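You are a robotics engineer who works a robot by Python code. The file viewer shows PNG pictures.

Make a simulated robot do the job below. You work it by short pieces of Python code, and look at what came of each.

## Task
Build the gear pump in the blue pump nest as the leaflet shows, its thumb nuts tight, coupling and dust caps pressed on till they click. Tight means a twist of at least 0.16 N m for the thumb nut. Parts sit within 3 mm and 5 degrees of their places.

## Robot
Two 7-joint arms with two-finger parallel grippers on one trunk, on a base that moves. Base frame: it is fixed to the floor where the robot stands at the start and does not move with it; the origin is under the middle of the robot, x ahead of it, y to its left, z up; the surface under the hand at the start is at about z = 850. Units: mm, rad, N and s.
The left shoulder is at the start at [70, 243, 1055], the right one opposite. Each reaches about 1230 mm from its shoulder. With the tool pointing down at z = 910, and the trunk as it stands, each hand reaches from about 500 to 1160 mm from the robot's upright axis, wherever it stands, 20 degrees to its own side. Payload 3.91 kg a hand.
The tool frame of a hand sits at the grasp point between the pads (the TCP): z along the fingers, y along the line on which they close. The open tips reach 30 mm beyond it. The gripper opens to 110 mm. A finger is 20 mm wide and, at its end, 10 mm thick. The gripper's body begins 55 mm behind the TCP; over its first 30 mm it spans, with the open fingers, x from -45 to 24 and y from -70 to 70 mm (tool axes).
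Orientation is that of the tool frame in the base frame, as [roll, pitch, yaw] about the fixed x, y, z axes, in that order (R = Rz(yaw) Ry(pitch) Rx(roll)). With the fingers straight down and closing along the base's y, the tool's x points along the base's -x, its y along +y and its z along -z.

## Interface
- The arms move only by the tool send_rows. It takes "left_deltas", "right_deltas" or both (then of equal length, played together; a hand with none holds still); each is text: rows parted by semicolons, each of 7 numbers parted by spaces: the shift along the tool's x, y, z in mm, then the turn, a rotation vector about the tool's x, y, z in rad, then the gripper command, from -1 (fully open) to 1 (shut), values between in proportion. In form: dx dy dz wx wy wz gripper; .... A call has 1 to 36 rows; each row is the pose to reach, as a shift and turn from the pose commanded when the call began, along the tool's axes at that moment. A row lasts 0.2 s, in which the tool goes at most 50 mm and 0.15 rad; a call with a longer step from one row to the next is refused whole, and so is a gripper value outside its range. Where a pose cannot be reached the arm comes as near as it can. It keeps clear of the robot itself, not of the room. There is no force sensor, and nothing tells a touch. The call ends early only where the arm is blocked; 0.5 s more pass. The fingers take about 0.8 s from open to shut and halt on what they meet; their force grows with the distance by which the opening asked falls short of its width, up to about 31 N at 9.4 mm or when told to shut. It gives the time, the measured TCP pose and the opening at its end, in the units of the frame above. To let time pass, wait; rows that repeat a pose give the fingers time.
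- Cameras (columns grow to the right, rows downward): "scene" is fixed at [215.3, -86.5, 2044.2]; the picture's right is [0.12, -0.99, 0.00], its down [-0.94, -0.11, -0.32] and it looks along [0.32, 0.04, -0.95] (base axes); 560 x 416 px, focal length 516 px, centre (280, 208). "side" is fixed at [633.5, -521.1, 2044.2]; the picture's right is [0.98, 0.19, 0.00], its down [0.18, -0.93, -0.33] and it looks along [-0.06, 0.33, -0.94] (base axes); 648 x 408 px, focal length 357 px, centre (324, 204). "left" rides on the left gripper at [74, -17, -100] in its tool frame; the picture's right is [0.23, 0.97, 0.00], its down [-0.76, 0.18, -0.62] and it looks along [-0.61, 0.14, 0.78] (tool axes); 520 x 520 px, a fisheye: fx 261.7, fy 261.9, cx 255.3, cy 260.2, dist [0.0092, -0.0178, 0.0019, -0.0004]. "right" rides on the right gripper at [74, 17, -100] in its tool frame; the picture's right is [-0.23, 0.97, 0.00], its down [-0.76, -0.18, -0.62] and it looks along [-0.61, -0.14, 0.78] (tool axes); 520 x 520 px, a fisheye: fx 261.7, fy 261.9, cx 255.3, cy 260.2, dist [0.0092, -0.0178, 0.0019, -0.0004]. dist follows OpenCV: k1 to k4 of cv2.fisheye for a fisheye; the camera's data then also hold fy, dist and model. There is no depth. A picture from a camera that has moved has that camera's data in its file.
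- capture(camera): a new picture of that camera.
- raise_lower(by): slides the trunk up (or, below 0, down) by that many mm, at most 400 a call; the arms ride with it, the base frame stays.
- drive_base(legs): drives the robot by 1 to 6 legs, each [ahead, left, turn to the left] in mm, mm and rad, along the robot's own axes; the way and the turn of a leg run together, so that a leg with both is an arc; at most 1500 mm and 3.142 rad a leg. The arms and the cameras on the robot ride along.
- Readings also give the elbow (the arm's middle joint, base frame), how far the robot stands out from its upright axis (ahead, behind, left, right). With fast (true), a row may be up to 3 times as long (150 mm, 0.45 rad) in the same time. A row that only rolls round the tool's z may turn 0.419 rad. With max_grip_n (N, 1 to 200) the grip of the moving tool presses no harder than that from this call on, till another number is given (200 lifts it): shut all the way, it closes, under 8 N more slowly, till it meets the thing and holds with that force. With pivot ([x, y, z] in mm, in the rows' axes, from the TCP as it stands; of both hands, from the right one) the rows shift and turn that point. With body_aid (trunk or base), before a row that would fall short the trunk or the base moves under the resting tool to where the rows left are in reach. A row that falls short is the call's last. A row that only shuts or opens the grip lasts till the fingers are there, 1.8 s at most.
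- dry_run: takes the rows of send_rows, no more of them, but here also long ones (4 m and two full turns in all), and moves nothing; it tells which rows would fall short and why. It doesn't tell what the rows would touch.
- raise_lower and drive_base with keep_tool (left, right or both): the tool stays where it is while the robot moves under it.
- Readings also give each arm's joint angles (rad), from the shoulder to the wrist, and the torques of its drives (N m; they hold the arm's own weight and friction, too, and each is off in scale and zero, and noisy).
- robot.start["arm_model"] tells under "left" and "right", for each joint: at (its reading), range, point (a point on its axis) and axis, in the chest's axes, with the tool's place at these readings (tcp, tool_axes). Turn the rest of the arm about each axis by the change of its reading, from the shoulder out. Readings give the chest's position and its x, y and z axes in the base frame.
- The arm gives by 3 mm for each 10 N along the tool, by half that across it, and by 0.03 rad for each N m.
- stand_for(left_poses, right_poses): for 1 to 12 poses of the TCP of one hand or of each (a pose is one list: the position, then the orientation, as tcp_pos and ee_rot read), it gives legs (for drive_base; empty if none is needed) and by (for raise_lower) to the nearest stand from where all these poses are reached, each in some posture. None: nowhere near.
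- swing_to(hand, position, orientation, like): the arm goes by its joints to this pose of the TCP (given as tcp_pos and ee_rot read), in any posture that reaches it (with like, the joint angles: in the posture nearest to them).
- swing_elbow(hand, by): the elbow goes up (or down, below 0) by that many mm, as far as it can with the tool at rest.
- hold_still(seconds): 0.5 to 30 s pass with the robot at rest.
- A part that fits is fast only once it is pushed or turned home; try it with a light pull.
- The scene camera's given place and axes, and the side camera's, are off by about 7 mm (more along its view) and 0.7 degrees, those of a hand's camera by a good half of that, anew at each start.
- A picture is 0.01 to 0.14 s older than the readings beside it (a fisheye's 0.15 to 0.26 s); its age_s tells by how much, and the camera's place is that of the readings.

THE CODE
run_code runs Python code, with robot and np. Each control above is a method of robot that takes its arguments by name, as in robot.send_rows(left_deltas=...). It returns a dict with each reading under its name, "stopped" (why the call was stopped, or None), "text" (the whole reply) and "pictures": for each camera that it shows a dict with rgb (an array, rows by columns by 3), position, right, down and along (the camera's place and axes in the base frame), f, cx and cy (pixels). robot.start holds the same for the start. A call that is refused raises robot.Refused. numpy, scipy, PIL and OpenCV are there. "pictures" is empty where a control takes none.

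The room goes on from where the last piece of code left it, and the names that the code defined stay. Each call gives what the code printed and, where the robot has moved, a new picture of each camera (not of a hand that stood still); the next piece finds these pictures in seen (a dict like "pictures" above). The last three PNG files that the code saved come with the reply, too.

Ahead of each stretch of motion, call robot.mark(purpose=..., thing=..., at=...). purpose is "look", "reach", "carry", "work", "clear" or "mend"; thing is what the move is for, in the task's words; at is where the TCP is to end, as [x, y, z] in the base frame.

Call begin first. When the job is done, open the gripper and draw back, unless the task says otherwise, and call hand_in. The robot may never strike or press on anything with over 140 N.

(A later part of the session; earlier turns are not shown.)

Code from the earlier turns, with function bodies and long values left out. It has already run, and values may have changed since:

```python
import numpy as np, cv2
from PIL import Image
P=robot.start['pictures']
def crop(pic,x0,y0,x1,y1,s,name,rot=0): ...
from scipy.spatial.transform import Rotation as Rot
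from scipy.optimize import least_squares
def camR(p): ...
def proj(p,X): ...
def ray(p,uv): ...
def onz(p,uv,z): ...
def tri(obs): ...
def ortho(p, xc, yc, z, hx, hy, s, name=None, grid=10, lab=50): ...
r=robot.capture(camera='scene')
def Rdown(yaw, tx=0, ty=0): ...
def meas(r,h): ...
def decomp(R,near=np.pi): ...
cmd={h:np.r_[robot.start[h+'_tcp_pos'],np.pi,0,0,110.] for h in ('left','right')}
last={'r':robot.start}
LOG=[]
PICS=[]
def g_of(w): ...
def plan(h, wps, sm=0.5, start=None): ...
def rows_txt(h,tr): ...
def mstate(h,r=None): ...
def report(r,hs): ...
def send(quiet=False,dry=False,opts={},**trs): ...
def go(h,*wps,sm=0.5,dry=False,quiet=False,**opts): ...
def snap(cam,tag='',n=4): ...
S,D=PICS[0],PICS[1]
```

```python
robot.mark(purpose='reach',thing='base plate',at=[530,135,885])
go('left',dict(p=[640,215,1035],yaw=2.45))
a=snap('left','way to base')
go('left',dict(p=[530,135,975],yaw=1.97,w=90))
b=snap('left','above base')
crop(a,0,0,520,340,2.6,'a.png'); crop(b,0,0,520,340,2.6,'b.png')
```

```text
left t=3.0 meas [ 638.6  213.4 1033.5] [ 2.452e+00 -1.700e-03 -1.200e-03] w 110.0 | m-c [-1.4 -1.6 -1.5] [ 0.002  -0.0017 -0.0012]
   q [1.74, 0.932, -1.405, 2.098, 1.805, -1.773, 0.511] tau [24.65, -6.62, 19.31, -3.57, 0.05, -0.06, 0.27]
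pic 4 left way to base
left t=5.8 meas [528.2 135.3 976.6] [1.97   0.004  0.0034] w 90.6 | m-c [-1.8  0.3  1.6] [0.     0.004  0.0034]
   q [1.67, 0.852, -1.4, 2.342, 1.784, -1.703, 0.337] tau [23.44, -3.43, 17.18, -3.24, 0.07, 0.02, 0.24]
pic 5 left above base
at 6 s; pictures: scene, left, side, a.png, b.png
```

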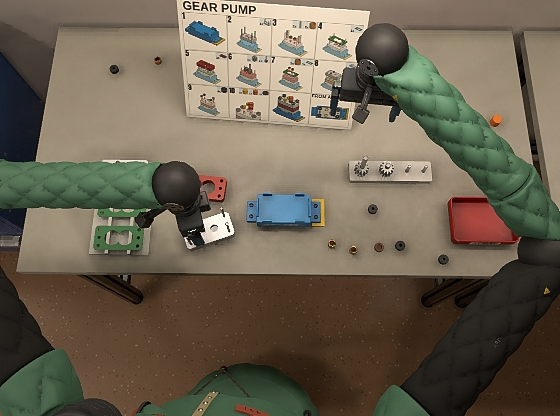

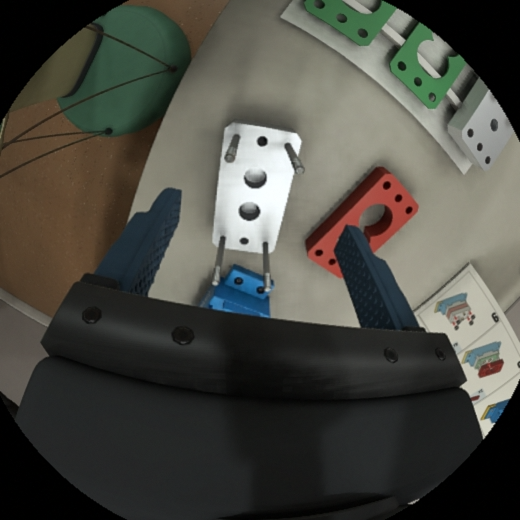

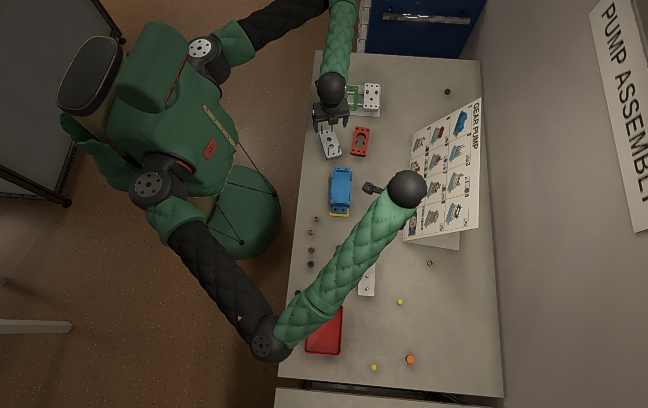

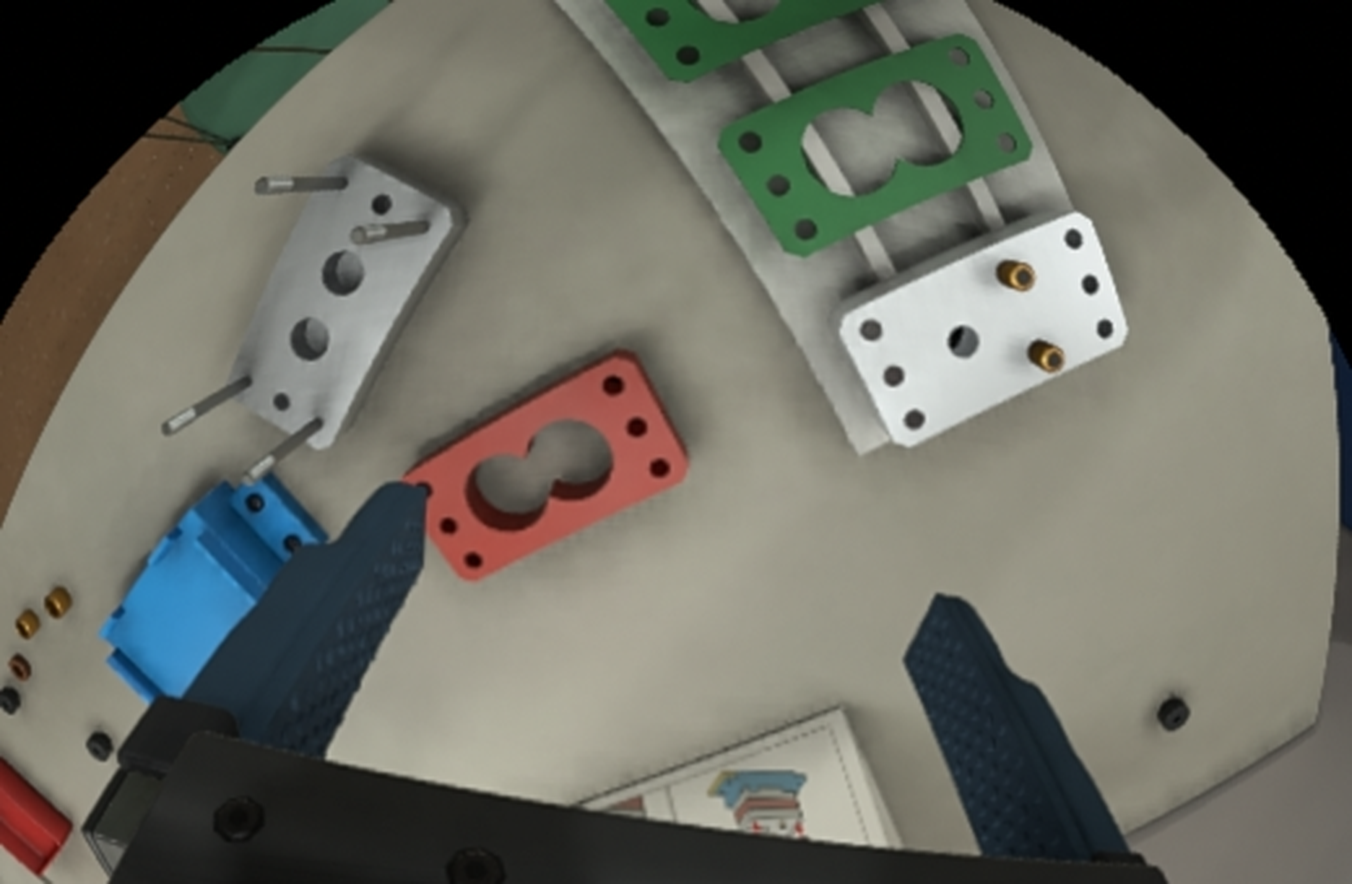

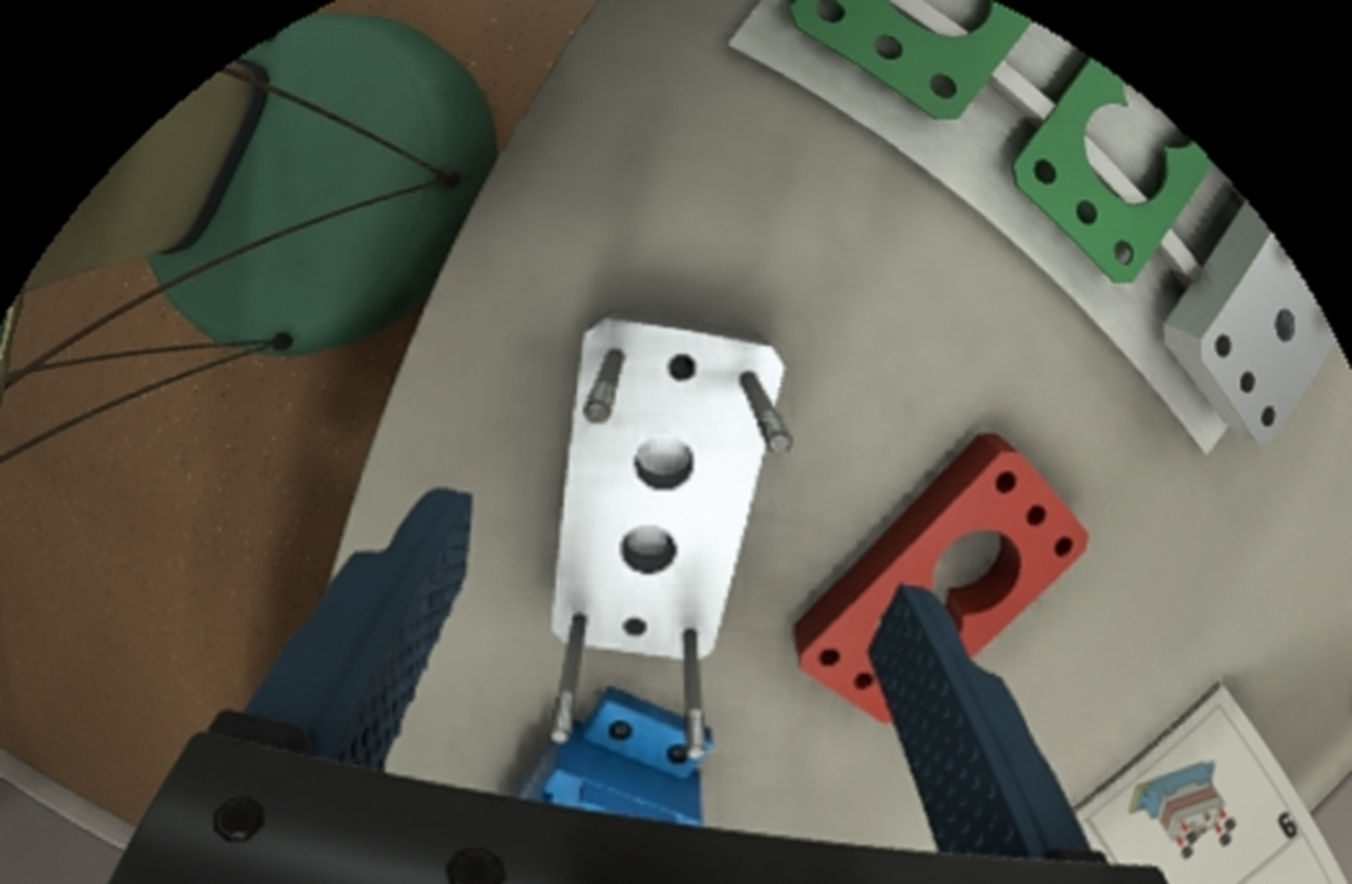

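```python
from scipy.ndimage import map_coordinates, gaussian_filter
def gray3(p):
    if 'g3' not in p: p['g3']=p['rgb'].astype(np.float32)
    return p['g3']
def samp(p,uv):
    g=gray3(p); uv=np.asarray(uv,np.float32); sh=uv.shape[:-1]
    m=uv.reshape(-1,2)
    return np.stack([map_coordinates(g[...,c],[m[:,1],m[:,0]],order=3,mode='nearest') for c in range(3)],-1).reshape(sh+(3,))
def edge_search(p,uv,nrm,rng=2.5,pol=0):
    s=np.arange(-rng-1,rng+1.01,0.125)
    I=samp(p,uv[:,None,:]+s[None,:,None]*nrm[:,None,:])
    G=(I[:,8:]-I[:,:-8]); sm=s[4:-4]
    if pol==0: M=np.linalg.norm(G,axis=2)
    else: M=np.maximum(0,pol*G.sum(2))/1.73
    M=M*(np.abs(sm)<=rng)[None]
    k=M.argmax(1); off=[]
    for i in range(len(k)):
        m=M[i]; a=k[i]; b=k[i]
        while a>0 and m[a-1]>0.6*m[k[i]]: a-=1
        while b<len(m)-1 and m[b+1]>0.6*m[k[i]]: b+=1
        w=m[a:b+1]-0.6*m[k[i]]+1e-6; off.append((sm[a:b+1]*w).sum()/w.sum())
    return np.array(off),M.max(1)
def circ(p,uv,z,r,rng=2.5,pol=0,arc=None,fixr=False,it=3,n=48):
    c=onz(p,uv,z) if len(uv)==2 else np.array([uv[0],uv[1],z],float)
    a=np.linspace(0,2*np.pi,n,endpoint=False) if arc is None else np.radians(np.linspace(arc[0],arc[1],n))
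    u=np.stack([np.cos(a),np.sin(a),0*a],1); t=np.stack([-np.sin(a),np.cos(a),0*a],1)
    for k in range(it):
        q=proj(p,c+r*u); tt=proj(p,c+r*u+.01*t)-q; nn=np.stack([tt[:,1],-tt[:,0]],1); nn/=np.linalg.norm(nn,axis=1)[:,None]
        nn*=np.sign(((proj(p,c+(r+.01)*u)-q)*nn).sum(1))[:,None]
        off,m=edge_search(p,q,nn,rng if k==0 else min(rng,1.5),pol)
        E=onz(p,q+off[:,None]*nn,z); w=np.minimum(1,m/np.median(m))
        f=lambda x:w*(np.hypot(E[:,0]-x[0],E[:,1]-x[1])-(r if fixr else x[2]))
        s=least_squares(f,[c[0],c[1],r],loss='cauchy',f_scale=0.2); c=np.array([s.x[0],s.x[1],z]); r=r if fixr else s.x[2]
    return dict(uv=proj(p,c),c=c,r=r,rms=float(np.median(np.abs(s.fun))),E=q+off[:,None]*nn)
def show(p,box,s,name,pts=(),lines=(),rot=0,gam=1.0,ticks=True):
    x0,y0,x1,y1=box
    im=cv2.resize(p['rgb'][y0:y1,x0:x1],None,fx=s,fy=s,interpolation=cv2.INTER_CUBIC)
    if gam!=1: im=(255*(im/255.)**gam).astype(np.uint8)
    f=lambda q:tuple(int(round(v*16)) for v in ((q[0]-x0+.5)*s-.5,(q[1]-y0+.5)*s-.5))
    cols=[(255,0,255),(0,255,255),(255,255,0),(0,255,0),(255,60,0)]
    for i,L in enumerate(lines):
        col=cols[0]
        if isinstance(L,tuple): L,col=L[0],cols[L[1]]
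        for a,b in zip(L[:-1],L[1:]): cv2.line(im,f(a),f(b),col,1,cv2.LINE_AA,4)
    for q in pts: cv2.circle(im,f(q),24,(0,255,0),-1,cv2.LINE_AA,4)
    if ticks:
        st=10 if s>=5 else 20
        for x in range(-(-x0//st)*st,x1,st):
            X=int((x-x0+.5)*s); cv2.line(im,(X,0),(X,6),(255,255,0),1); cv2.putText(im,str(x),(X-12,18),0,.38,(255,255,0),1,cv2.LINE_AA)
        for y in range(-(-y0//st)*st,y1,st):
            Y=int((y-y0+.5)*s); cv2.line(im,(0,Y),(6,Y),(255,255,0),1); cv2.putText(im,str(y),(8,Y+4),0,.38,(255,255,0),1,cv2.LINE_AA)
    if name: Image.fromarray(im).save(name)
    return im
OBS=[]  # (pic index, name, uv, sigma)
def addc(i,name,uv,z,r,sig=0.25,**k):
    global OBS
    c=circ(cal(PICS[i]),uv,z,r,**k); OBS=[o for o in OBS if not(o[0]==i and o[1]==name)]; OBS.append((i,name,c['uv'],sig))
    print(i,name,np.round(c['uv'],2),np.round(c['c'],2),'r %.2f rms %.2f'%(c['r'],c['rms'])); return c
CAL={c:np.zeros(6) for c in ('left','right','scene','side')}; DP={}
def cal(p,d=None,dp=None):
    d=CAL[p['cam']] if d is None else d
    q=dict(p); R=camR(p); pos=np.array(p['position'],float)
    if p['cam'] in ('left','right'):
        if dp is None: dp=DP.get(id(p),np.zeros(6))
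        Rt=Rdown(*p['state'][3:6]); tcp=p['state'][:3]
        pos=pos+Rt@d[:3]; R=Rt@Rot.from_rotvec(d[3:]).as_matrix()@Rt.T@R
        Q=Rot.from_rotvec(dp[3:]).as_matrix(); pos=tcp+dp[:3]+Q@(pos-tcp); R=Q@R
    else:
        pos=pos+d[:3]; R=Rot.from_rotvec(d[3:]).as_matrix()@R
    q['position']=pos; q['right'],q['down'],q['along']=R.T; return q
k=1/2.6
A={'b_d0':(381,203,865,3.5),'b_b0':(343,272,865,9),'b_b1':(309,339,865,9),'b_d1':(281,401,865,3.5),
'h_0a':(613,385,868,3.7),'h_0d':(637,427,868,3.7),'h_0b':(659,468,868,3.7),'h_1d':(448,526,868,3.7),'h_1b':(473,560,868,3.7),
'g2_1a':(750,142,866,4),'g2_1d':(778,185,866,4),'g2_1b':(806,229,866,4),'g2_0a':(959,56,866,4),'g2_0d':(984,99,866,4),'g2_0b':(1007,142,866,4),
'g1_1d':(657,17,866,4),'g1_1b':(688,56,866,4),
'c_1a':(871,330,882,3.7),'c_1d':(893,375,882,3.7),'c_1b':(914,419,882,3.7),'c_0a':(1074,239,882,3.7),'c_0d':(1090,285,882,3.7),'c_0b':(1105,329,882,3.7),'c_s':(963,341,882,6),
'n_0a':(255,502,858,4)}
B={'b_d0':(682,367,865,3.5),'b_b0':(664,463,865,9),'b_b1':(649,549,865,9),'b_d1':(635,626,865,3.5),
'h_0a':(1005,482,868,3.7),'h_0d':(1036,515,868,3.7),'h_0b':(1063,546,868,3.7),'h_1a':(829,657,868,3.7),'h_1d':(863,681,868,3.7),
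'g2_1a':(1045,171,866,4),'g2_1d':(1087,212,866,4),'g2_1b':(1124,252,866,4),'g1_1d':(888,47,866,4),'g1_1b':(943,86,866,4),
'c_1a':(1223,346,882,3.7),'c_1d':(1248,382,882,3.7),'c_1b':(1268,416,882,3.7),'c_s':(1285,325,882,6),'n_0a':(620,730,858,4)}
for i,Dd in ((4,A),(5,B)):
    pts=[]
    for nme,(u,v,z,r) in Dd.items():
        c=addc(i,nme,((u+.5)*k-.5,(v+.5)*k-.5),z,r,rng=2); pts+=list(c['E'][::3])
for nme in B:
    o=[(PICS[x[0]],x[2]) for x in OBS if x[1]==nme]
    if len(o)>1: X,e=tri(o); print(nme,np.round(X,1),e)
show(PICS[5],(100,160,260,320),8,'a.png',gam=.6); show(PICS[5],(300,200,440,340),8,'b.png',gam=.6)
```

```text
4 b_d0 [146.28  78.18] [506.84 156.08 865.  ] r 4.17 rms 0.06
4 b_b0 [131.33 104.61] [521.13 127.03 865.  ] r 9.52 rms 0.06
4 b_b1 [118.59 130.07] [535.44  98.04 865.  ] r 9.47 rms 0.08
4 b_d1 [107.82 154.13] [549.73  68.91 865.  ] r 4.11 rms 0.07
4 h_0a [235.36 147.87] [619.85 198.39 868.  ] r 4.05 rms 0.05
4 h_0d [244.51 163.92] [639.73 198.65 868.  ] r 4.03 rms 0.06
4 h_0b [253.23 179.63] [659.76 198.81 868.  ] r 4.06 rms 0.11
4 h_1d [172.   201.82] [640.08 104.04 868.  ] r 3.89 rms 0.12
4 h_1b [181.55 215.04] [660.07 104.19 868.  ] r 3.94 rms 0.08
4 g2_1a [288.09  54.24] [554.64 287.15 866.  ] r 4.21 rms 0.05
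4 g2_1d [299.01  70.84] [574.29 289.42 866.  ] r 4.20 rms 0.07
4 g2_1b [309.48  87.77] [594.05 291.69 866.  ] r 4.22 rms 0.05
4 g2_0a [368.    21.62] [544.5  379.65 866.  ] r 3.63 rms 0.19
4 g2_0d [377.23  37.81] [563.93 381.68 866.  ] r 3.76 rms 0.12
4 g2_0b [387.02  54.39] [583.76 385.11 866.  ] r 4.32 rms 0.15
4 g1_1d [252.46   6.13] [493.35 280.45 866.  ] r 4.19 rms 0.06
4 g1_1b [264.17  20.88] [513.22 282.61 866.  ] r 4.13 rms 0.06
4 c_1a [334.58 126.56] [636.65 297.07 882.  ] r 4.17 rms 0.07
4 c_1d [343.31 144.2 ] [656.85 299.29 882.  ] r 4.15 rms 0.06
4 c_1b [351.25 160.94] [676.85 301.62 882.  ] r 4.15 rms 0.06
4 c_0a [412.48  91.46] [626.24 391.92 882.  ] r 4.10 rms 0.06
4 c_0d [418.87 109.01] [646.27 394.1  882.  ] r 4.05 rms 0.04
4 c_0b [424.51 125.98] [666.25 396.41 882.  ] r 4.09 rms 0.06
4 c_s [370.19 131.03] [653.32 330.99 882.  ] r 6.44 rms 0.07
4 n_0a [ 97.56 192.74] [579.5   16.91 858.  ] r 5.59 rms 0.25
5 b_d0 [261.83 140.91] [515.38 161.66 865.  ] r 4.20 rms 0.07
5 b_b0 [254.88 177.54] [529.68 132.45 865.  ] r 9.63 rms 0.06
5 b_b1 [248.88 211.07] [544.25 103.06 865.  ] r 9.55 rms 0.08
5 b_d1 [243.78 240.65] [558.84  73.71 865.  ] r 4.05 rms 0.13
5 h_0a [386.36 185.05] [626.28 202.98 868.  ] r 4.06 rms 0.08
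5 h_0d [398.05 197.82] [646.27 203.03 868.  ] r 4.02 rms 0.04
5 h_0b [408.54 209.72] [666.37 203.16 868.  ] r 3.96 rms 0.08
5 h_1a [318.53 252.43] [626.57 108.11 868.  ] r 3.98 rms 0.06
5 h_1d [331.65 261.46] [646.43 108.11 868.  ] r 3.93 rms 0.15
5 g2_1a [401.48  65.66] [560.12 291.28 866.  ] r 4.14 rms 0.06
5 g2_1d [417.51  81.22] [579.82 293.57 866.  ] r 4.19 rms 0.04
5 g2_1b [431.88  96.75] [599.78 295.68 866.  ] r 4.33 rms 0.11
5 g1_1d [341.25  17.72] [498.83 284.58 866.  ] r 4.29 rms 0.03
5 g1_1b [362.38  32.71] [518.63 286.77 866.  ] r 4.21 rms 0.06
5 c_1a [469.99 132.56] [644.87 302.68 882.  ] r 4.18 rms 0.04
5 c_1d [479.32 146.54] [665.03 304.96 882.  ] r 4.17 rms 0.07
5 c_1b [487.32 159.72] [685.28 307.08 882.  ] r 4.13 rms 0.07
5 c_s [493.88 124.61] [661.57 336.77 882.  ] r 6.49 rms 0.09
5 n_0a [238.06 280.7 ] [586.88  20.76 858.  ] r 5.43 rms 0.15
b_d0 [512.2 164.8 889. ] [array([ 0.5, -0.6]), array([-0.2,  1. ])]
b_b0 [525.1 138.4 888.4] [array([ 0.7, -0.8]), array([-0.3,  1.3])]
b_b1 [538.2 111.9 887.9] [array([ 0.7, -0.8]), array([-0.4,  1.3])]
b_d1 [551.3  85.4 887.8] [array([ 0.8, -0.9]), array([-0.5,  1.3])]
h_0a [616.7 201.8 882.6] [array([ 0.5, -0.6]), array([-0.3,  0.9])]
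h_0d [635.7 201.9 882.2] [array([ 0.5, -0.6]), array([-0.2,  0.8])]
h_0b [654.7 202.  881.9] [array([ 0.5, -0.6]), array([-0.2,  0.8])]
h_1d [635.9 113.  882.4] [array([ 0.7, -0.8]), array([-0.4,  1.1])]
g2_1a [555.4 285.2 879.3] [array([ 0., -0.]), array([-0. ,  0.1])]
g2_1d [574.  287.4 879. ] [array([ 0.1, -0.1]), array([-0. ,  0.1])]
g2_1b [592.9 289.6 878.7] [array([ 0. , -0.1]), array([-0. ,  0.1])]
g1_1d [497.7 278.4 880.9] [array([-0.1,  0.1]), array([ 0. , -0.2])]
g1_1b [516.3 280.6 880.3] [array([-0. ,  0.1]), array([ 0. , -0.1])]
c_1a [632.5 294.2 897.1] [array([ 0.1, -0.2]), array([-0.1,  0.2])]
c_1d [651.6 296.5 896.6] [array([ 0.2, -0.2]), array([-0.1,  0.3])]
c_1b [670.6 298.7 896.3] [array([ 0.2, -0.2]), array([-0.1,  0.2])]
c_s [648.5 326.2 896.4] [array([ 0.1, -0.1]), array([-0. ,  0.1])]
n_0a [578.7  33.8 876.3] [array([ 0.8, -0.7]), array([-0.5,  1.1])]
at 6 s; pictures: a.png, b.png
```

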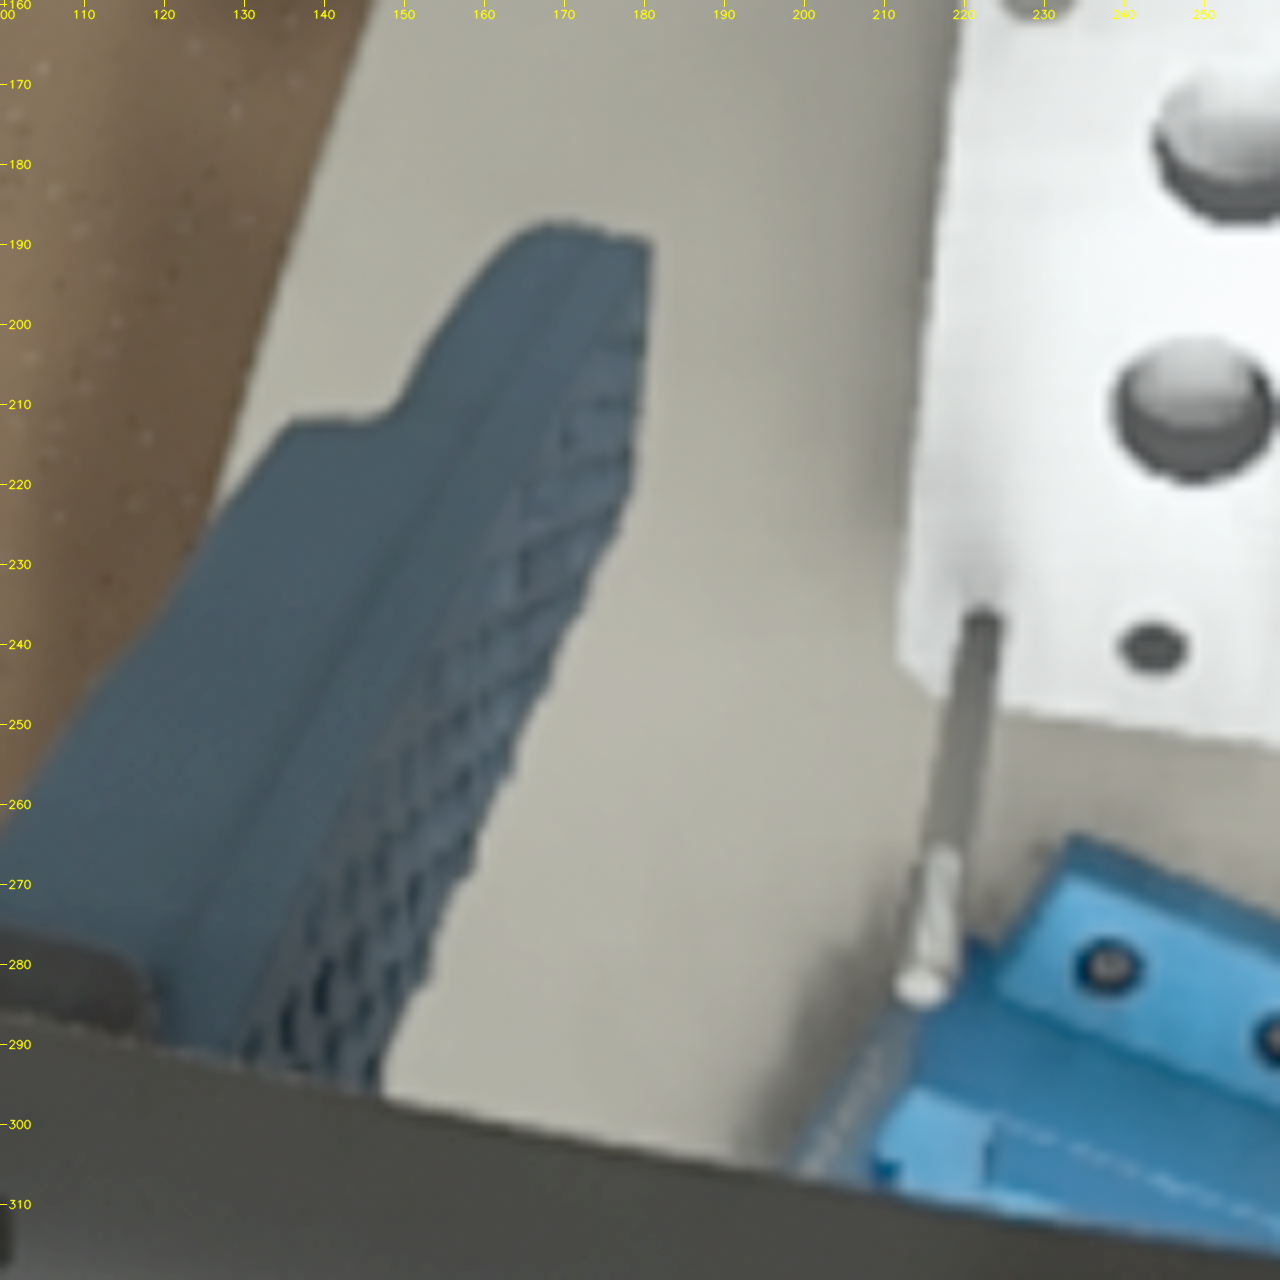

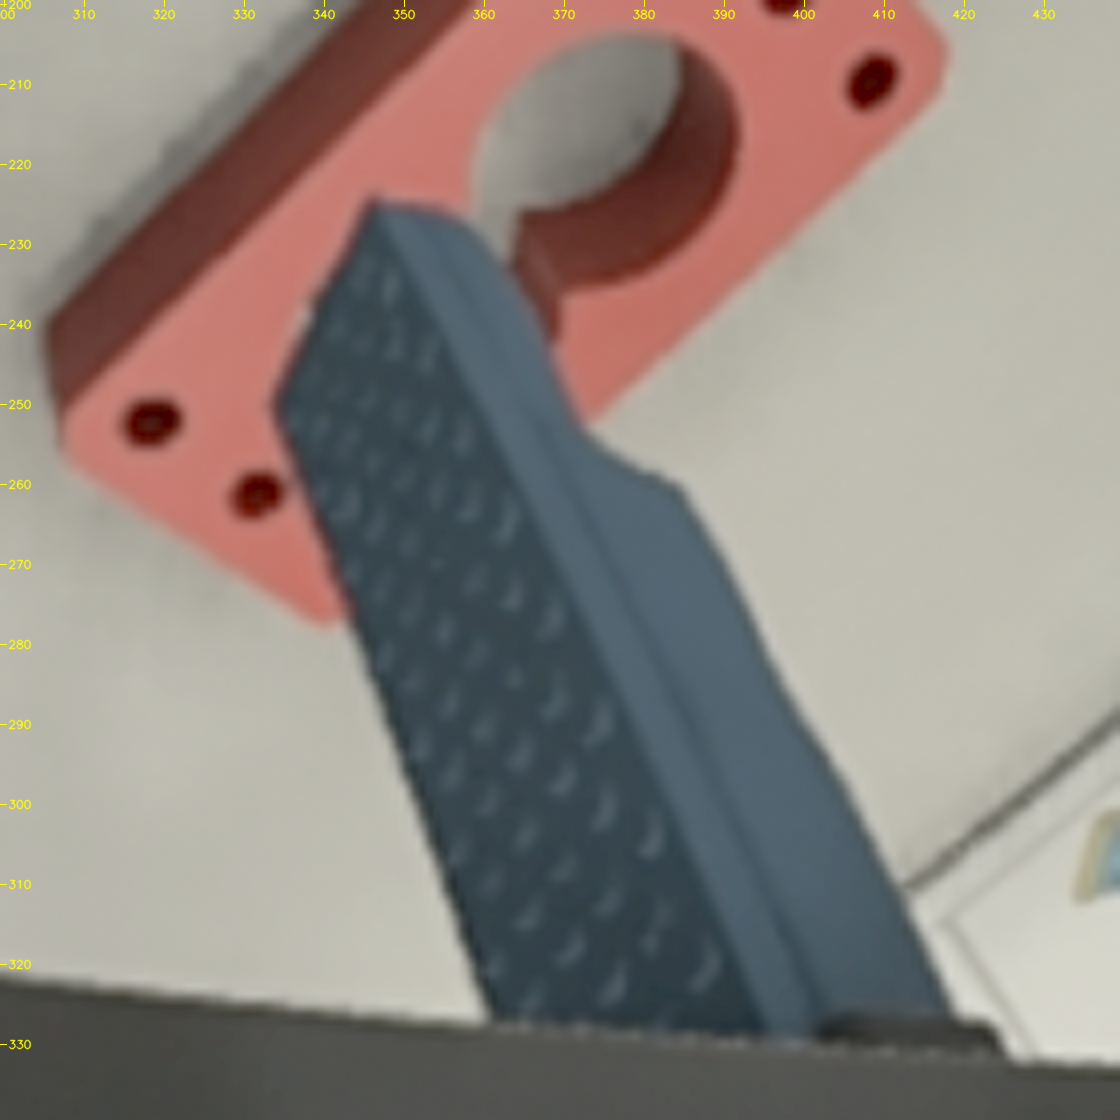

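```python
def toolpt(p,x): return p['state'][:3]+np.asarray(x,float)@Rdown(*p['state'][3:6]).T
p=PICS[5]
for y in (-45.3,45.3):
    for x in (10,-10): print(x,y,np.round(proj(p,toolpt(p,[x,y,30])),1))
p=PICS[4]
for y in (-55,55):
    for x in (10,-10): print(x,y,np.round(proj(p,toolpt(p,[x,y,30])),1))
# generic bundle adjustment
PAR={}; PRI={}
def setpar(n,v,s=None):
    PAR[n]=np.array(v,float)
    if s is not None: PRI[n]=(np.array(v,float),np.array(s,float)*np.ones(len(v)))
setpar('geo',[47,20,15.5],[3,2,2])
def plate_pt(pose,a,b,dz=0):
    c,s=np.cos(pose[3]),np.sin(pose[3])   # a: along the long axis toward the yellow end, b: away from robot
    return np.array([pose[0]+a*s+b*c,pose[1]-a*c+b*s,pose[2]+dz])
def model(name,V,p):
    if name in V: return V[name]
    if name.startswith('fing'):
        _,x,y=name.split('_'); f=V['fing']
        return toolpt(p,[float(x)*f[0],float(y)*(p['state'][6]/2+f[1]),f[2]])
    o,f=name.split('_'); L,Wd,Bc=V['geo']
    if f[0] in '01' and len(f)==2: a=(-1,1)[int(f[0])]*L; b={'a':-Wd,'d':0,'b':Wd}[f[1]]
    elif f[0]=='d': a=(-1,1)[int(f[1])]*L; b=0
    elif f[0]=='b': a=(-1,1)[int(f[1])]*Bc; b=0
    elif f=='s': a=Bc;b=0
    return plate_pt(V[o],a,b)
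setpar('fing',[10,0,30],[.5,.5,.5])
def BA(verbose=True,sp=0.25,sr=0.001,only=None):
    obs=[o for o in OBS if only is None or o[0] in only]
    pis=sorted({o[0] for o in obs}); cams=sorted({PICS[i]['cam'] for i in pis})
    names=list(PAR); sl={}; x0=[]
    def add(n,v): sl[n]=slice(len(x0),len(x0)+len(v)); x0.extend(v)
    for n in names: add(n,PAR[n])
    for c in cams: add('cam'+c,CAL[c])
    hp=[i for i in pis if PICS[i]['cam'] in cmd]
    for i in hp: add(i,DP.get(id(PICS[i]),np.zeros(6)))
    x0=np.array(x0); byp={i:[o for o in obs if o[0]==i] for i in pis}
    def res(x,det=False):
        V={n:x[sl[n]] for n in names}; R=[]; Dt={}
        for i in pis:
            p=PICS[i]; dp=x[sl[i]] if i in hp else None
            q=cal(p,x[sl['cam'+p['cam']]],dp)
            X=np.array([model(o[1],V,p) for o in byp[i]])
            isf=np.array([o[1].startswith('fing') for o in byp[i]])
            e=proj(q,X)
            if isf.any(): e[isf]=proj(cal(p,x[sl['cam'+p['cam']]],np.zeros(6)),X[isf])
            e=e-np.array([o[2] for o in byp[i]]); Dt[i]=e
            r=(e/np.array([o[3] for o in byp[i]])[:,None]).ravel()
            R.append(np.sign(r)*np.sqrt(2*4*(np.sqrt(1+r*r/4)-1)))
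        if det: return Dt
        for n in names:
            if n in PRI: R.append((V[n]-PRI[n][0])/PRI[n][1])
        for c in cams: R.append(x[sl['cam'+c]]/(np.array([3,3,3,.006,.006,.006]) if c in cmd else np.array([6,6,9,.01,.01,.01])))
        for i in hp: R.append(x[sl[i]]/np.array([sp]*3+[sr]*3))
        return np.concatenate(R)
    s=least_squares(res,x0,x_scale='jac',max_nfev=30); x=s.x
    sd=np.sqrt(np.diag(np.linalg.pinv(s.jac.T@s.jac)))
    for n in names: PAR[n]=x[sl[n]].copy()
    for c in cams: CAL[c]=x[sl['cam'+c]].copy()
    for i in hp: DP[id(PICS[i])]=x[sl[i]].copy()
    if verbose:
        np.set_printoptions(suppress=True,linewidth=170)
        print('cost %.1f n %d'%(2*s.cost,len(s.fun)-len(x)))
        for n in names:
            if verbose is True or n in verbose: print(n,np.round(PAR[n],3),'+-',np.round(sd[sl[n]],3))
        for c in cams: print(c,np.round(CAL[c],4),'+-',np.round(sd[sl['cam'+c]],4))
        Dt=res(x,True)
        for i in pis[-8:] if verbose is not True else pis:
            print(' pic',i,'rms %.2f'%np.sqrt((Dt[i]**2).mean()),np.round(x[sl[i]],4) if i in hp else '',[(o[1],np.round(e,1).tolist()) for o,e in zip(byp[i],Dt[i]) if np.abs(e).max()>3*o[3]])
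setpar('b',[535,118,870,.46],100); setpar('h',[643,155,870,0],100); setpar('g1',[490,328,866,.11],100); setpar('g2',[572,337,866,.11],100); setpar('c',[655,350,882,.11],100)
setpar('n_0a',[583,19,858],100)
OBS=[o for o in OBS if not o[1].startswith('g2_0')]
BA()
OBS+=[(5,'fing_1_-1',np.array([181.,189.8]),.7),(5,'fing_1_1',np.array([346.,223.8]),.7),(5,'fing_-1_1',np.array([333.3,250.]),.7)]
BA()
```

```text
10 -45.3 [178.7 191.2]
-10 -45.3 [176.3 222. ]
10 45.3 [334.5 223.4]
-10 45.3 [322.4 250.1]
10 -55 [165.  189.7]
-10 -55 [163.3 220.2]
10 55 [349.5 228.6]
-10 55 [336.9 254.1]
cost 14.1 n 82
geo [45.843 19.428 15.306] +- [0.374 0.158 0.167]
fing [10.  0. 30.] +- [0.5 0.5 0.5]
b [537.131 116.424 879.4     0.458] +- [1.902 2.59  3.516 0.006]
h [644.379 150.557 876.33    0.003] +- [2.297 2.568 3.603 0.006]
g1 [496.925 321.466 871.75    0.111] +- [1.223 1.189 3.584 0.014]
g2 [575.79  330.204 872.084   0.114] +- [1.536 1.359 3.613 0.009]
c [654.981 339.006 892.293   0.11 ] +- [2.035 1.651 3.613 0.006]
n_0a [585.64   22.684 869.085] +- [2.509 3.502 3.732]
left [-6.4512 -0.2055  0.0529 -0.0056 -0.0038  0.0004] +- [2.1284 1.4637 2.9916 0.0029 0.0033 0.0056]
 pic 4 rms 0.07 [ 0.0793  0.0559 -0.1623 -0.0001 -0.0004 -0.0003] []
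 pic 5 rms 0.07 [-0.0794 -0.0557  0.162   0.0003  0.0001  0.0003] []
cost 27.6 n 88
geo [45.568 19.318 15.211] +- [0.224 0.108 0.134]
fing [ 9.697  0.197 29.793] +- [0.27  0.425 0.494]
b [532.932 116.952 873.305   0.449] +- [0.707 0.928 1.991 0.004]
h [639.848 149.945 870.38   -0.007] +- [1.026 0.814 2.029 0.003]
g1 [494.783 321.122 866.016   0.102] +- [0.842 0.59  2.112 0.013]
g2 [573.261 329.119 866.345   0.105] +- [0.858 0.53  2.111 0.007]
c [652.076 337.137 886.527   0.1  ] +- [1.069 0.586 2.114 0.003]
n_0a [580.326  23.354 862.928] +- [1.047 1.567 2.264]
left [-4.7435 -3.1995  7.3066 -0.0069 -0.0026  0.0093] +- [0.8565 0.5087 1.2764 0.0024 0.0032 0.0029]
 pic 4 rms 0.08 [ 0.0309  0.2241 -0.2363  0.0001 -0.0003 -0.0005] []
 pic 5 rms 0.15 [-0.0309 -0.2239  0.2363  0.0001 -0.      0.0001] []
at 6 s; pictures: none, as the robot has not moved
```

```python
def mosaic(ims,name,cols=2):
    H=max(i.shape[0] for i in ims); W=max(i.shape[1] for i in ims); rows=-(-len(ims)//cols)
    M=np.zeros((rows*H,cols*W,3),np.uint8)
    for k,i in enumerate(ims): M[(k//cols)*H:(k//cols)*H+i.shape[0],(k%cols)*W:(k%cols)*W+i.shape[1]]=i
    Image.fromarray(M).save(name)
mosaic([show(PICS[2],(135,175,195,235),10,None,gam=.6),show(PICS[2],(335,215,395,275),10,None,gam=.6),show(PICS[2],(195,195,255,235),10,None,gam=.7),show(PICS[2],(270,190,330,230),10,None,gam=.7)],'a.png')
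show(PICS[2],(210,0,350,45),10,'b.png')
mosaic([show(PICS[4],(420,250,480,300),10,None,gam=.6),show(PICS[4],(0,210,60,300),8,None,gam=.6),show(PICS[4],(55,50,185,200),5,None),show(PICS[5],(205,110,315,300),4,None)],'c.png')
```

```text
at 6 s; pictures: a.png, b.png, c.png
```

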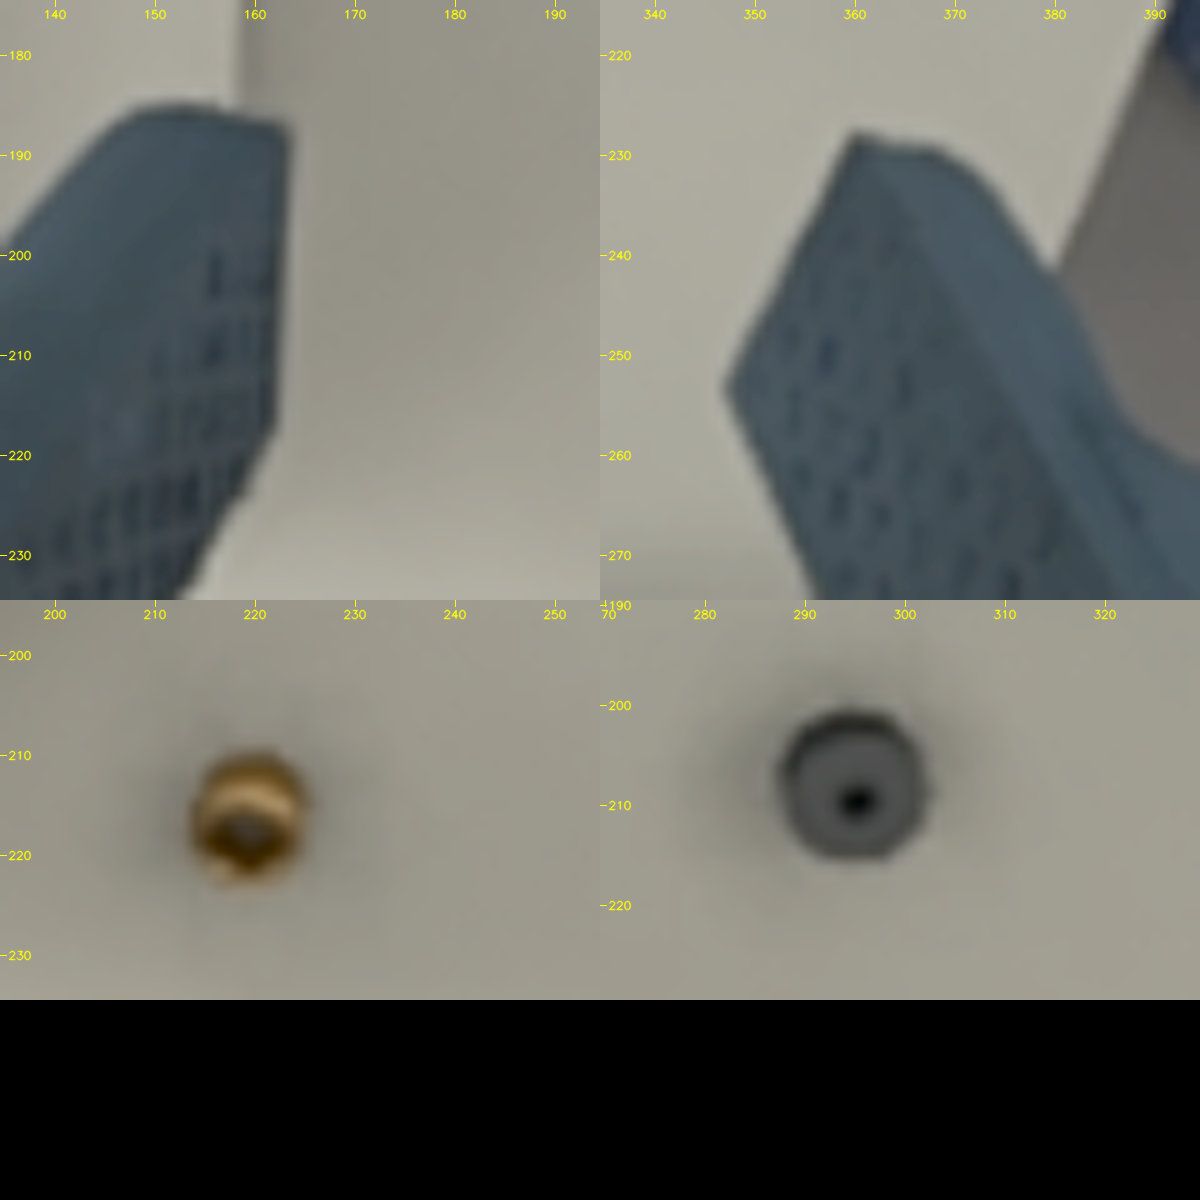

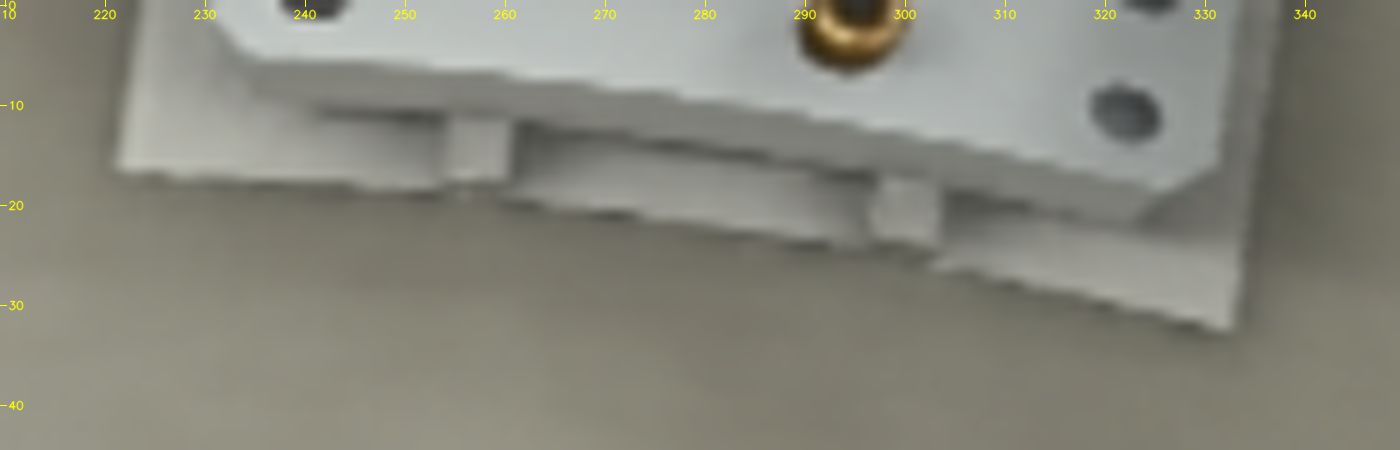

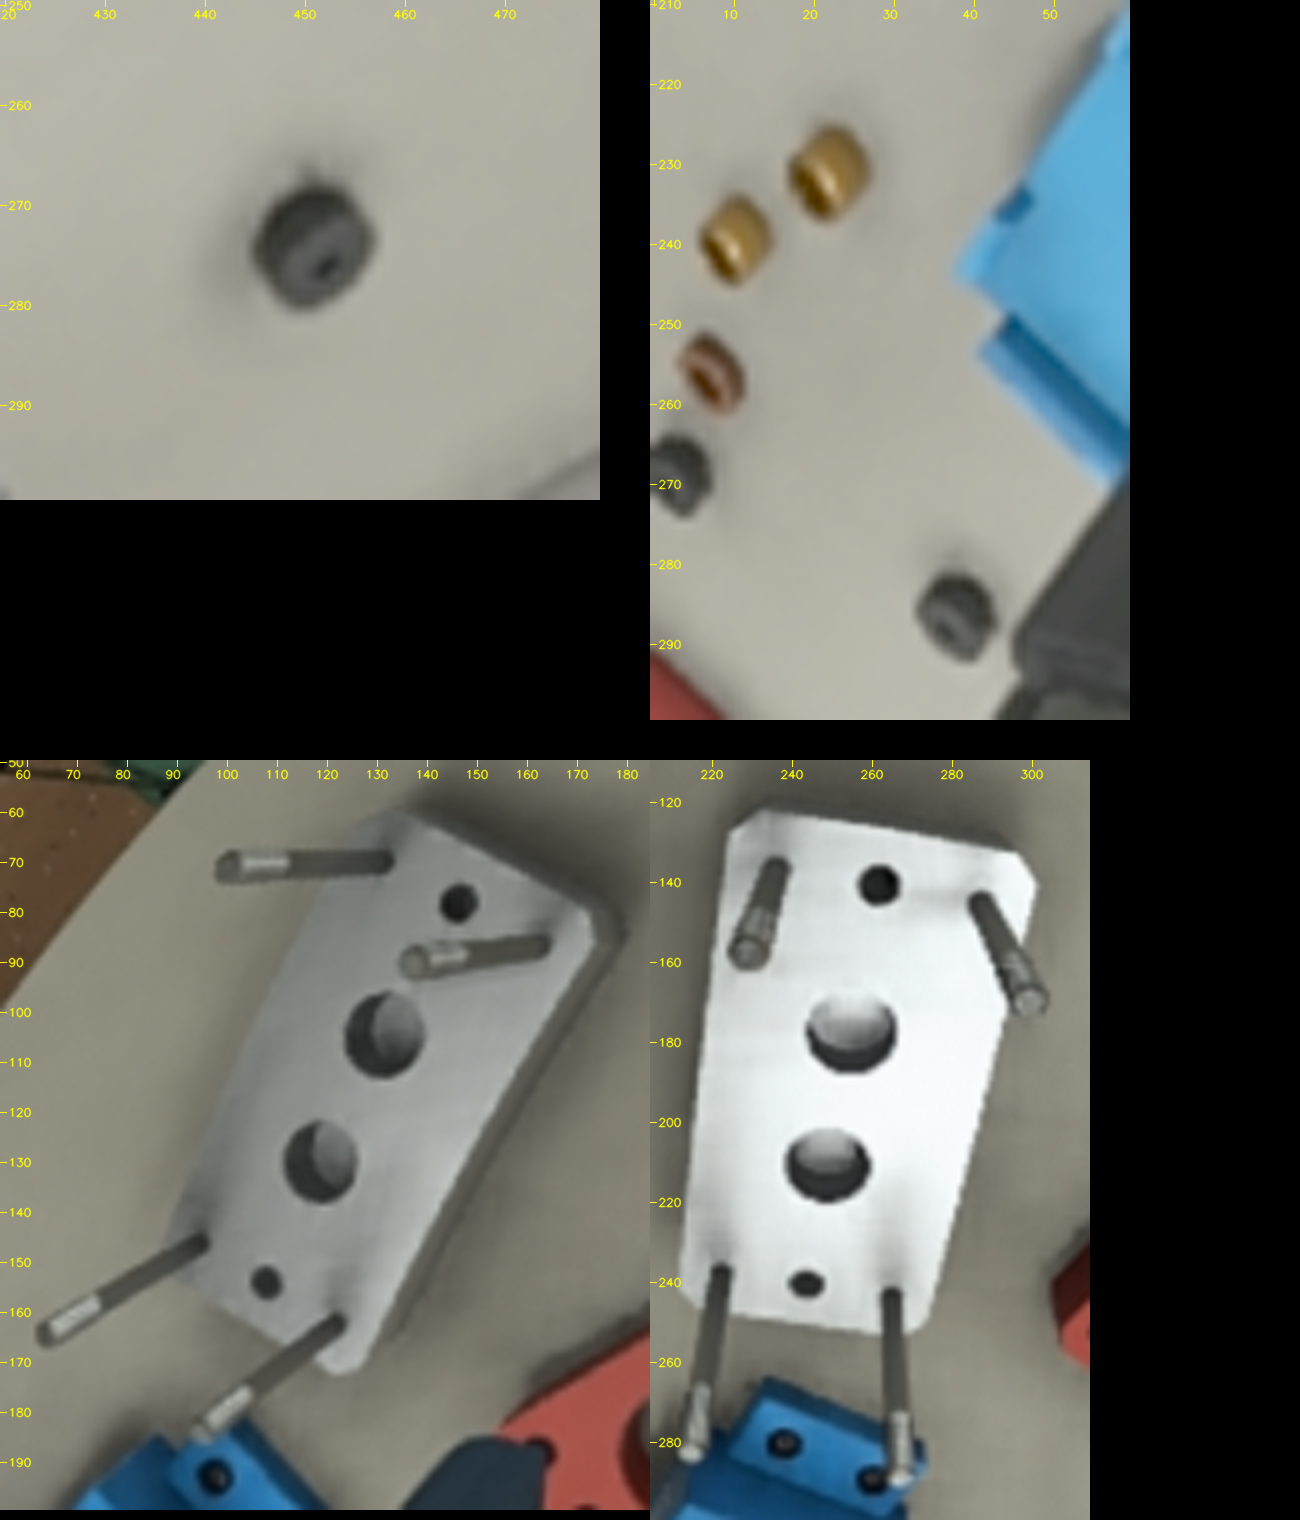

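```python
def addp(i,name,uv,sig=.5):
    global OBS
    OBS=[o for o in OBS if not(o[0]==i and o[1]==name)]; OBS.append((i,name,np.array(uv,float),sig))
for n_,uv in {'fing_1_-1':(163.8,186.8),'fing_-1_-1':(162.2,217.5),'fing_1_1':(359.6,227.2),'fing_-1_1':(346.8,253.2)}.items(): addp(2,n_,uv,.5)
addp(2,'nutL',(295.2,209.6),.3); addp(4,'nutL',(452.3,276.3),.4); setpar('nutL',[945,440,862],100)
addc(2,'c_0b',(322,10.8),886,4,rng=2)
_model0=model
def model(name,V,p):
    if name in V: return V[name]
    if '_t' in name:
        o,f=name.split('_t'); L,Wd,Bc=V['geo']
        return plate_pt(V[o],(-1,1)[int(f[0])]*L,{'a':-Wd,'b':Wd}[f[1]],V['stud'][0])
    return _model0(name,V,p)
setpar('stud',[60],20)
for n_,uv in {'0a':(100.3,71),'0b':(137.3,90.2),'1a':(63.5,164.5),'1b':(95.2,184)}.items(): addp(4,'b_t'+n_,uv,.6)
for n_,uv in {'0a':(229,157.7),'0b':(299,169.5),'1a':(214.8,282.7),'1b':(267,288.3)}.items(): addp(5,'b_t'+n_,uv,.6)
BA()
def outline(pose,hl=56,hw=29,ch=4,dz=0):
    c=[(hl-ch,hw),(hl,hw-ch),(hl,-hw+ch),(hl-ch,-hw),(-hl+ch,-hw),(-hl,-hw+ch),(-hl,hw-ch),(-hl+ch,hw),(hl-ch,hw)]
    pts=[plate_pt(pose,*(np.array(a)+(np.array(b)-a)*t),dz) for a,b in zip(c[:-1],c[1:]) for t in np.linspace(0,1,8)]
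    return np.array(pts)
def ring(c,r,n=40):
    a=np.linspace(0,2*np.pi,n); return np.asarray(c,float)+r*np.stack([np.cos(a),np.sin(a),0*a],1)
def portho(p,pose,dz,ha,hb,s,name=None,grid=5,gam=1,a0=0,b0=0):
    W=int(2*ha*s); H=int(2*hb*s); jj,ii=np.meshgrid(np.arange(W),np.arange(H))
    a=a0-ha+(jj+.5)/s; b=b0+hb-(ii+.5)/s; c,sn=np.cos(pose[3]),np.sin(pose[3])
    X=np.stack([pose[0]+a*sn+b*c,pose[1]-a*c+b*sn,np.full(a.shape,pose[2]+dz)],-1)
    uv=proj(p,X).astype(np.float32); im=cv2.remap(p['rgb'],uv[...,0],uv[...,1],cv2.INTER_CUBIC)
    if gam!=1: im=(255*(im/255.)**gam).astype(np.uint8)
    if grid:
        ov=im.copy(); A=np.arange(np.ceil((a0-ha)/grid)*grid,a0+ha,grid); B=np.arange(np.ceil((b0-hb)/grid)*grid,b0+hb,grid)
        for v in A: j=int(round((v-a0+ha)*s-.5)); cv2.line(ov,(j,0),(j,H),(0,255,255) if v else (255,0,255),1)
        for v in B: i=int(round((b0+hb-v)*s-.5)); cv2.line(ov,(0,i),(W,i),(0,255,255) if v else (255,0,255),1)
        im=cv2.addWeighted(im,.7,ov,.3,0); st=1 if grid*s>=40 else 2
        for v in A:
            if round(v/grid)%st==0: cv2.putText(im,'%g'%v,(int((v-a0+ha)*s)-10,12),0,.4,(255,255,0),1,cv2.LINE_AA)
        for v in B:
            if round(v/grid)%st==0: cv2.putText(im,'%g'%v,(2,int((b0+hb-v)*s)+4),0,.4,(255,255,0),1,cv2.LINE_AA)
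    if name: Image.fromarray(im).save(name)
    return im
mosaic([portho(cal(PICS[5]),PAR['b'],0,70,42,9),portho(cal(PICS[4]),PAR['b'],0,70,42,9)],'a.png',1)
mosaic([portho(cal(PICS[5]),PAR['h'],0,70,42,9),portho(cal(PICS[4]),PAR['h'],0,70,42,9)],'b.png',1)
mosaic([portho(cal(PICS[4]),PAR['g2'],0,70,42,9),portho(cal(PICS[4]),PAR['c'],0,70,42,9)],'c.png',1)
```

```text
2 c_0b [322.11  10.92] [668.96 388.56 886.  ] r 4.02 rms 0.07
cost 55.9 n 118
geo [46.044 19.491 15.359] +- [0.154 0.082 0.121]
fing [ 9.472  0.171 29.831] +- [0.155 0.396 0.494]
b [532.741 115.788 872.112   0.454] +- [0.533 0.678 1.517 0.003]
h [640.575 149.538 868.736  -0.003] +- [0.755 0.607 1.514 0.003]
g1 [493.398 321.849 865.031   0.105] +- [0.696 0.458 1.63  0.012]
g2 [572.595 330.239 865.06    0.108] +- [0.621 0.374 1.603 0.007]
c [652.333 338.752 884.904   0.104] +- [0.702 0.343 1.563 0.003]
n_0a [580.912  21.595 861.535] +- [0.814 1.299 1.864]
nutL [942.299 433.13  865.836] +- [1.536 0.841 2.247]
stud [58.889] +- [0.425]
left [-5.2675 -3.3369  6.128  -0.0037  0.0003  0.0049] +- [0.6218 0.3747 1.0502 0.0019 0.0024 0.0017]
 pic 2 rms 0.23 [-0.1036 -0.2012  0.0066 -0.0007  0.0004  0.0006] []
 pic 4 rms 0.12 [ 0.3362  0.749  -0.1489  0.0015 -0.0012 -0.0008] []
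 pic 5 rms 0.26 [-0.2326 -0.5476  0.1422 -0.0007  0.0005 -0.    ] []
at 6 s; pictures: a.png, b.png, c.png
```

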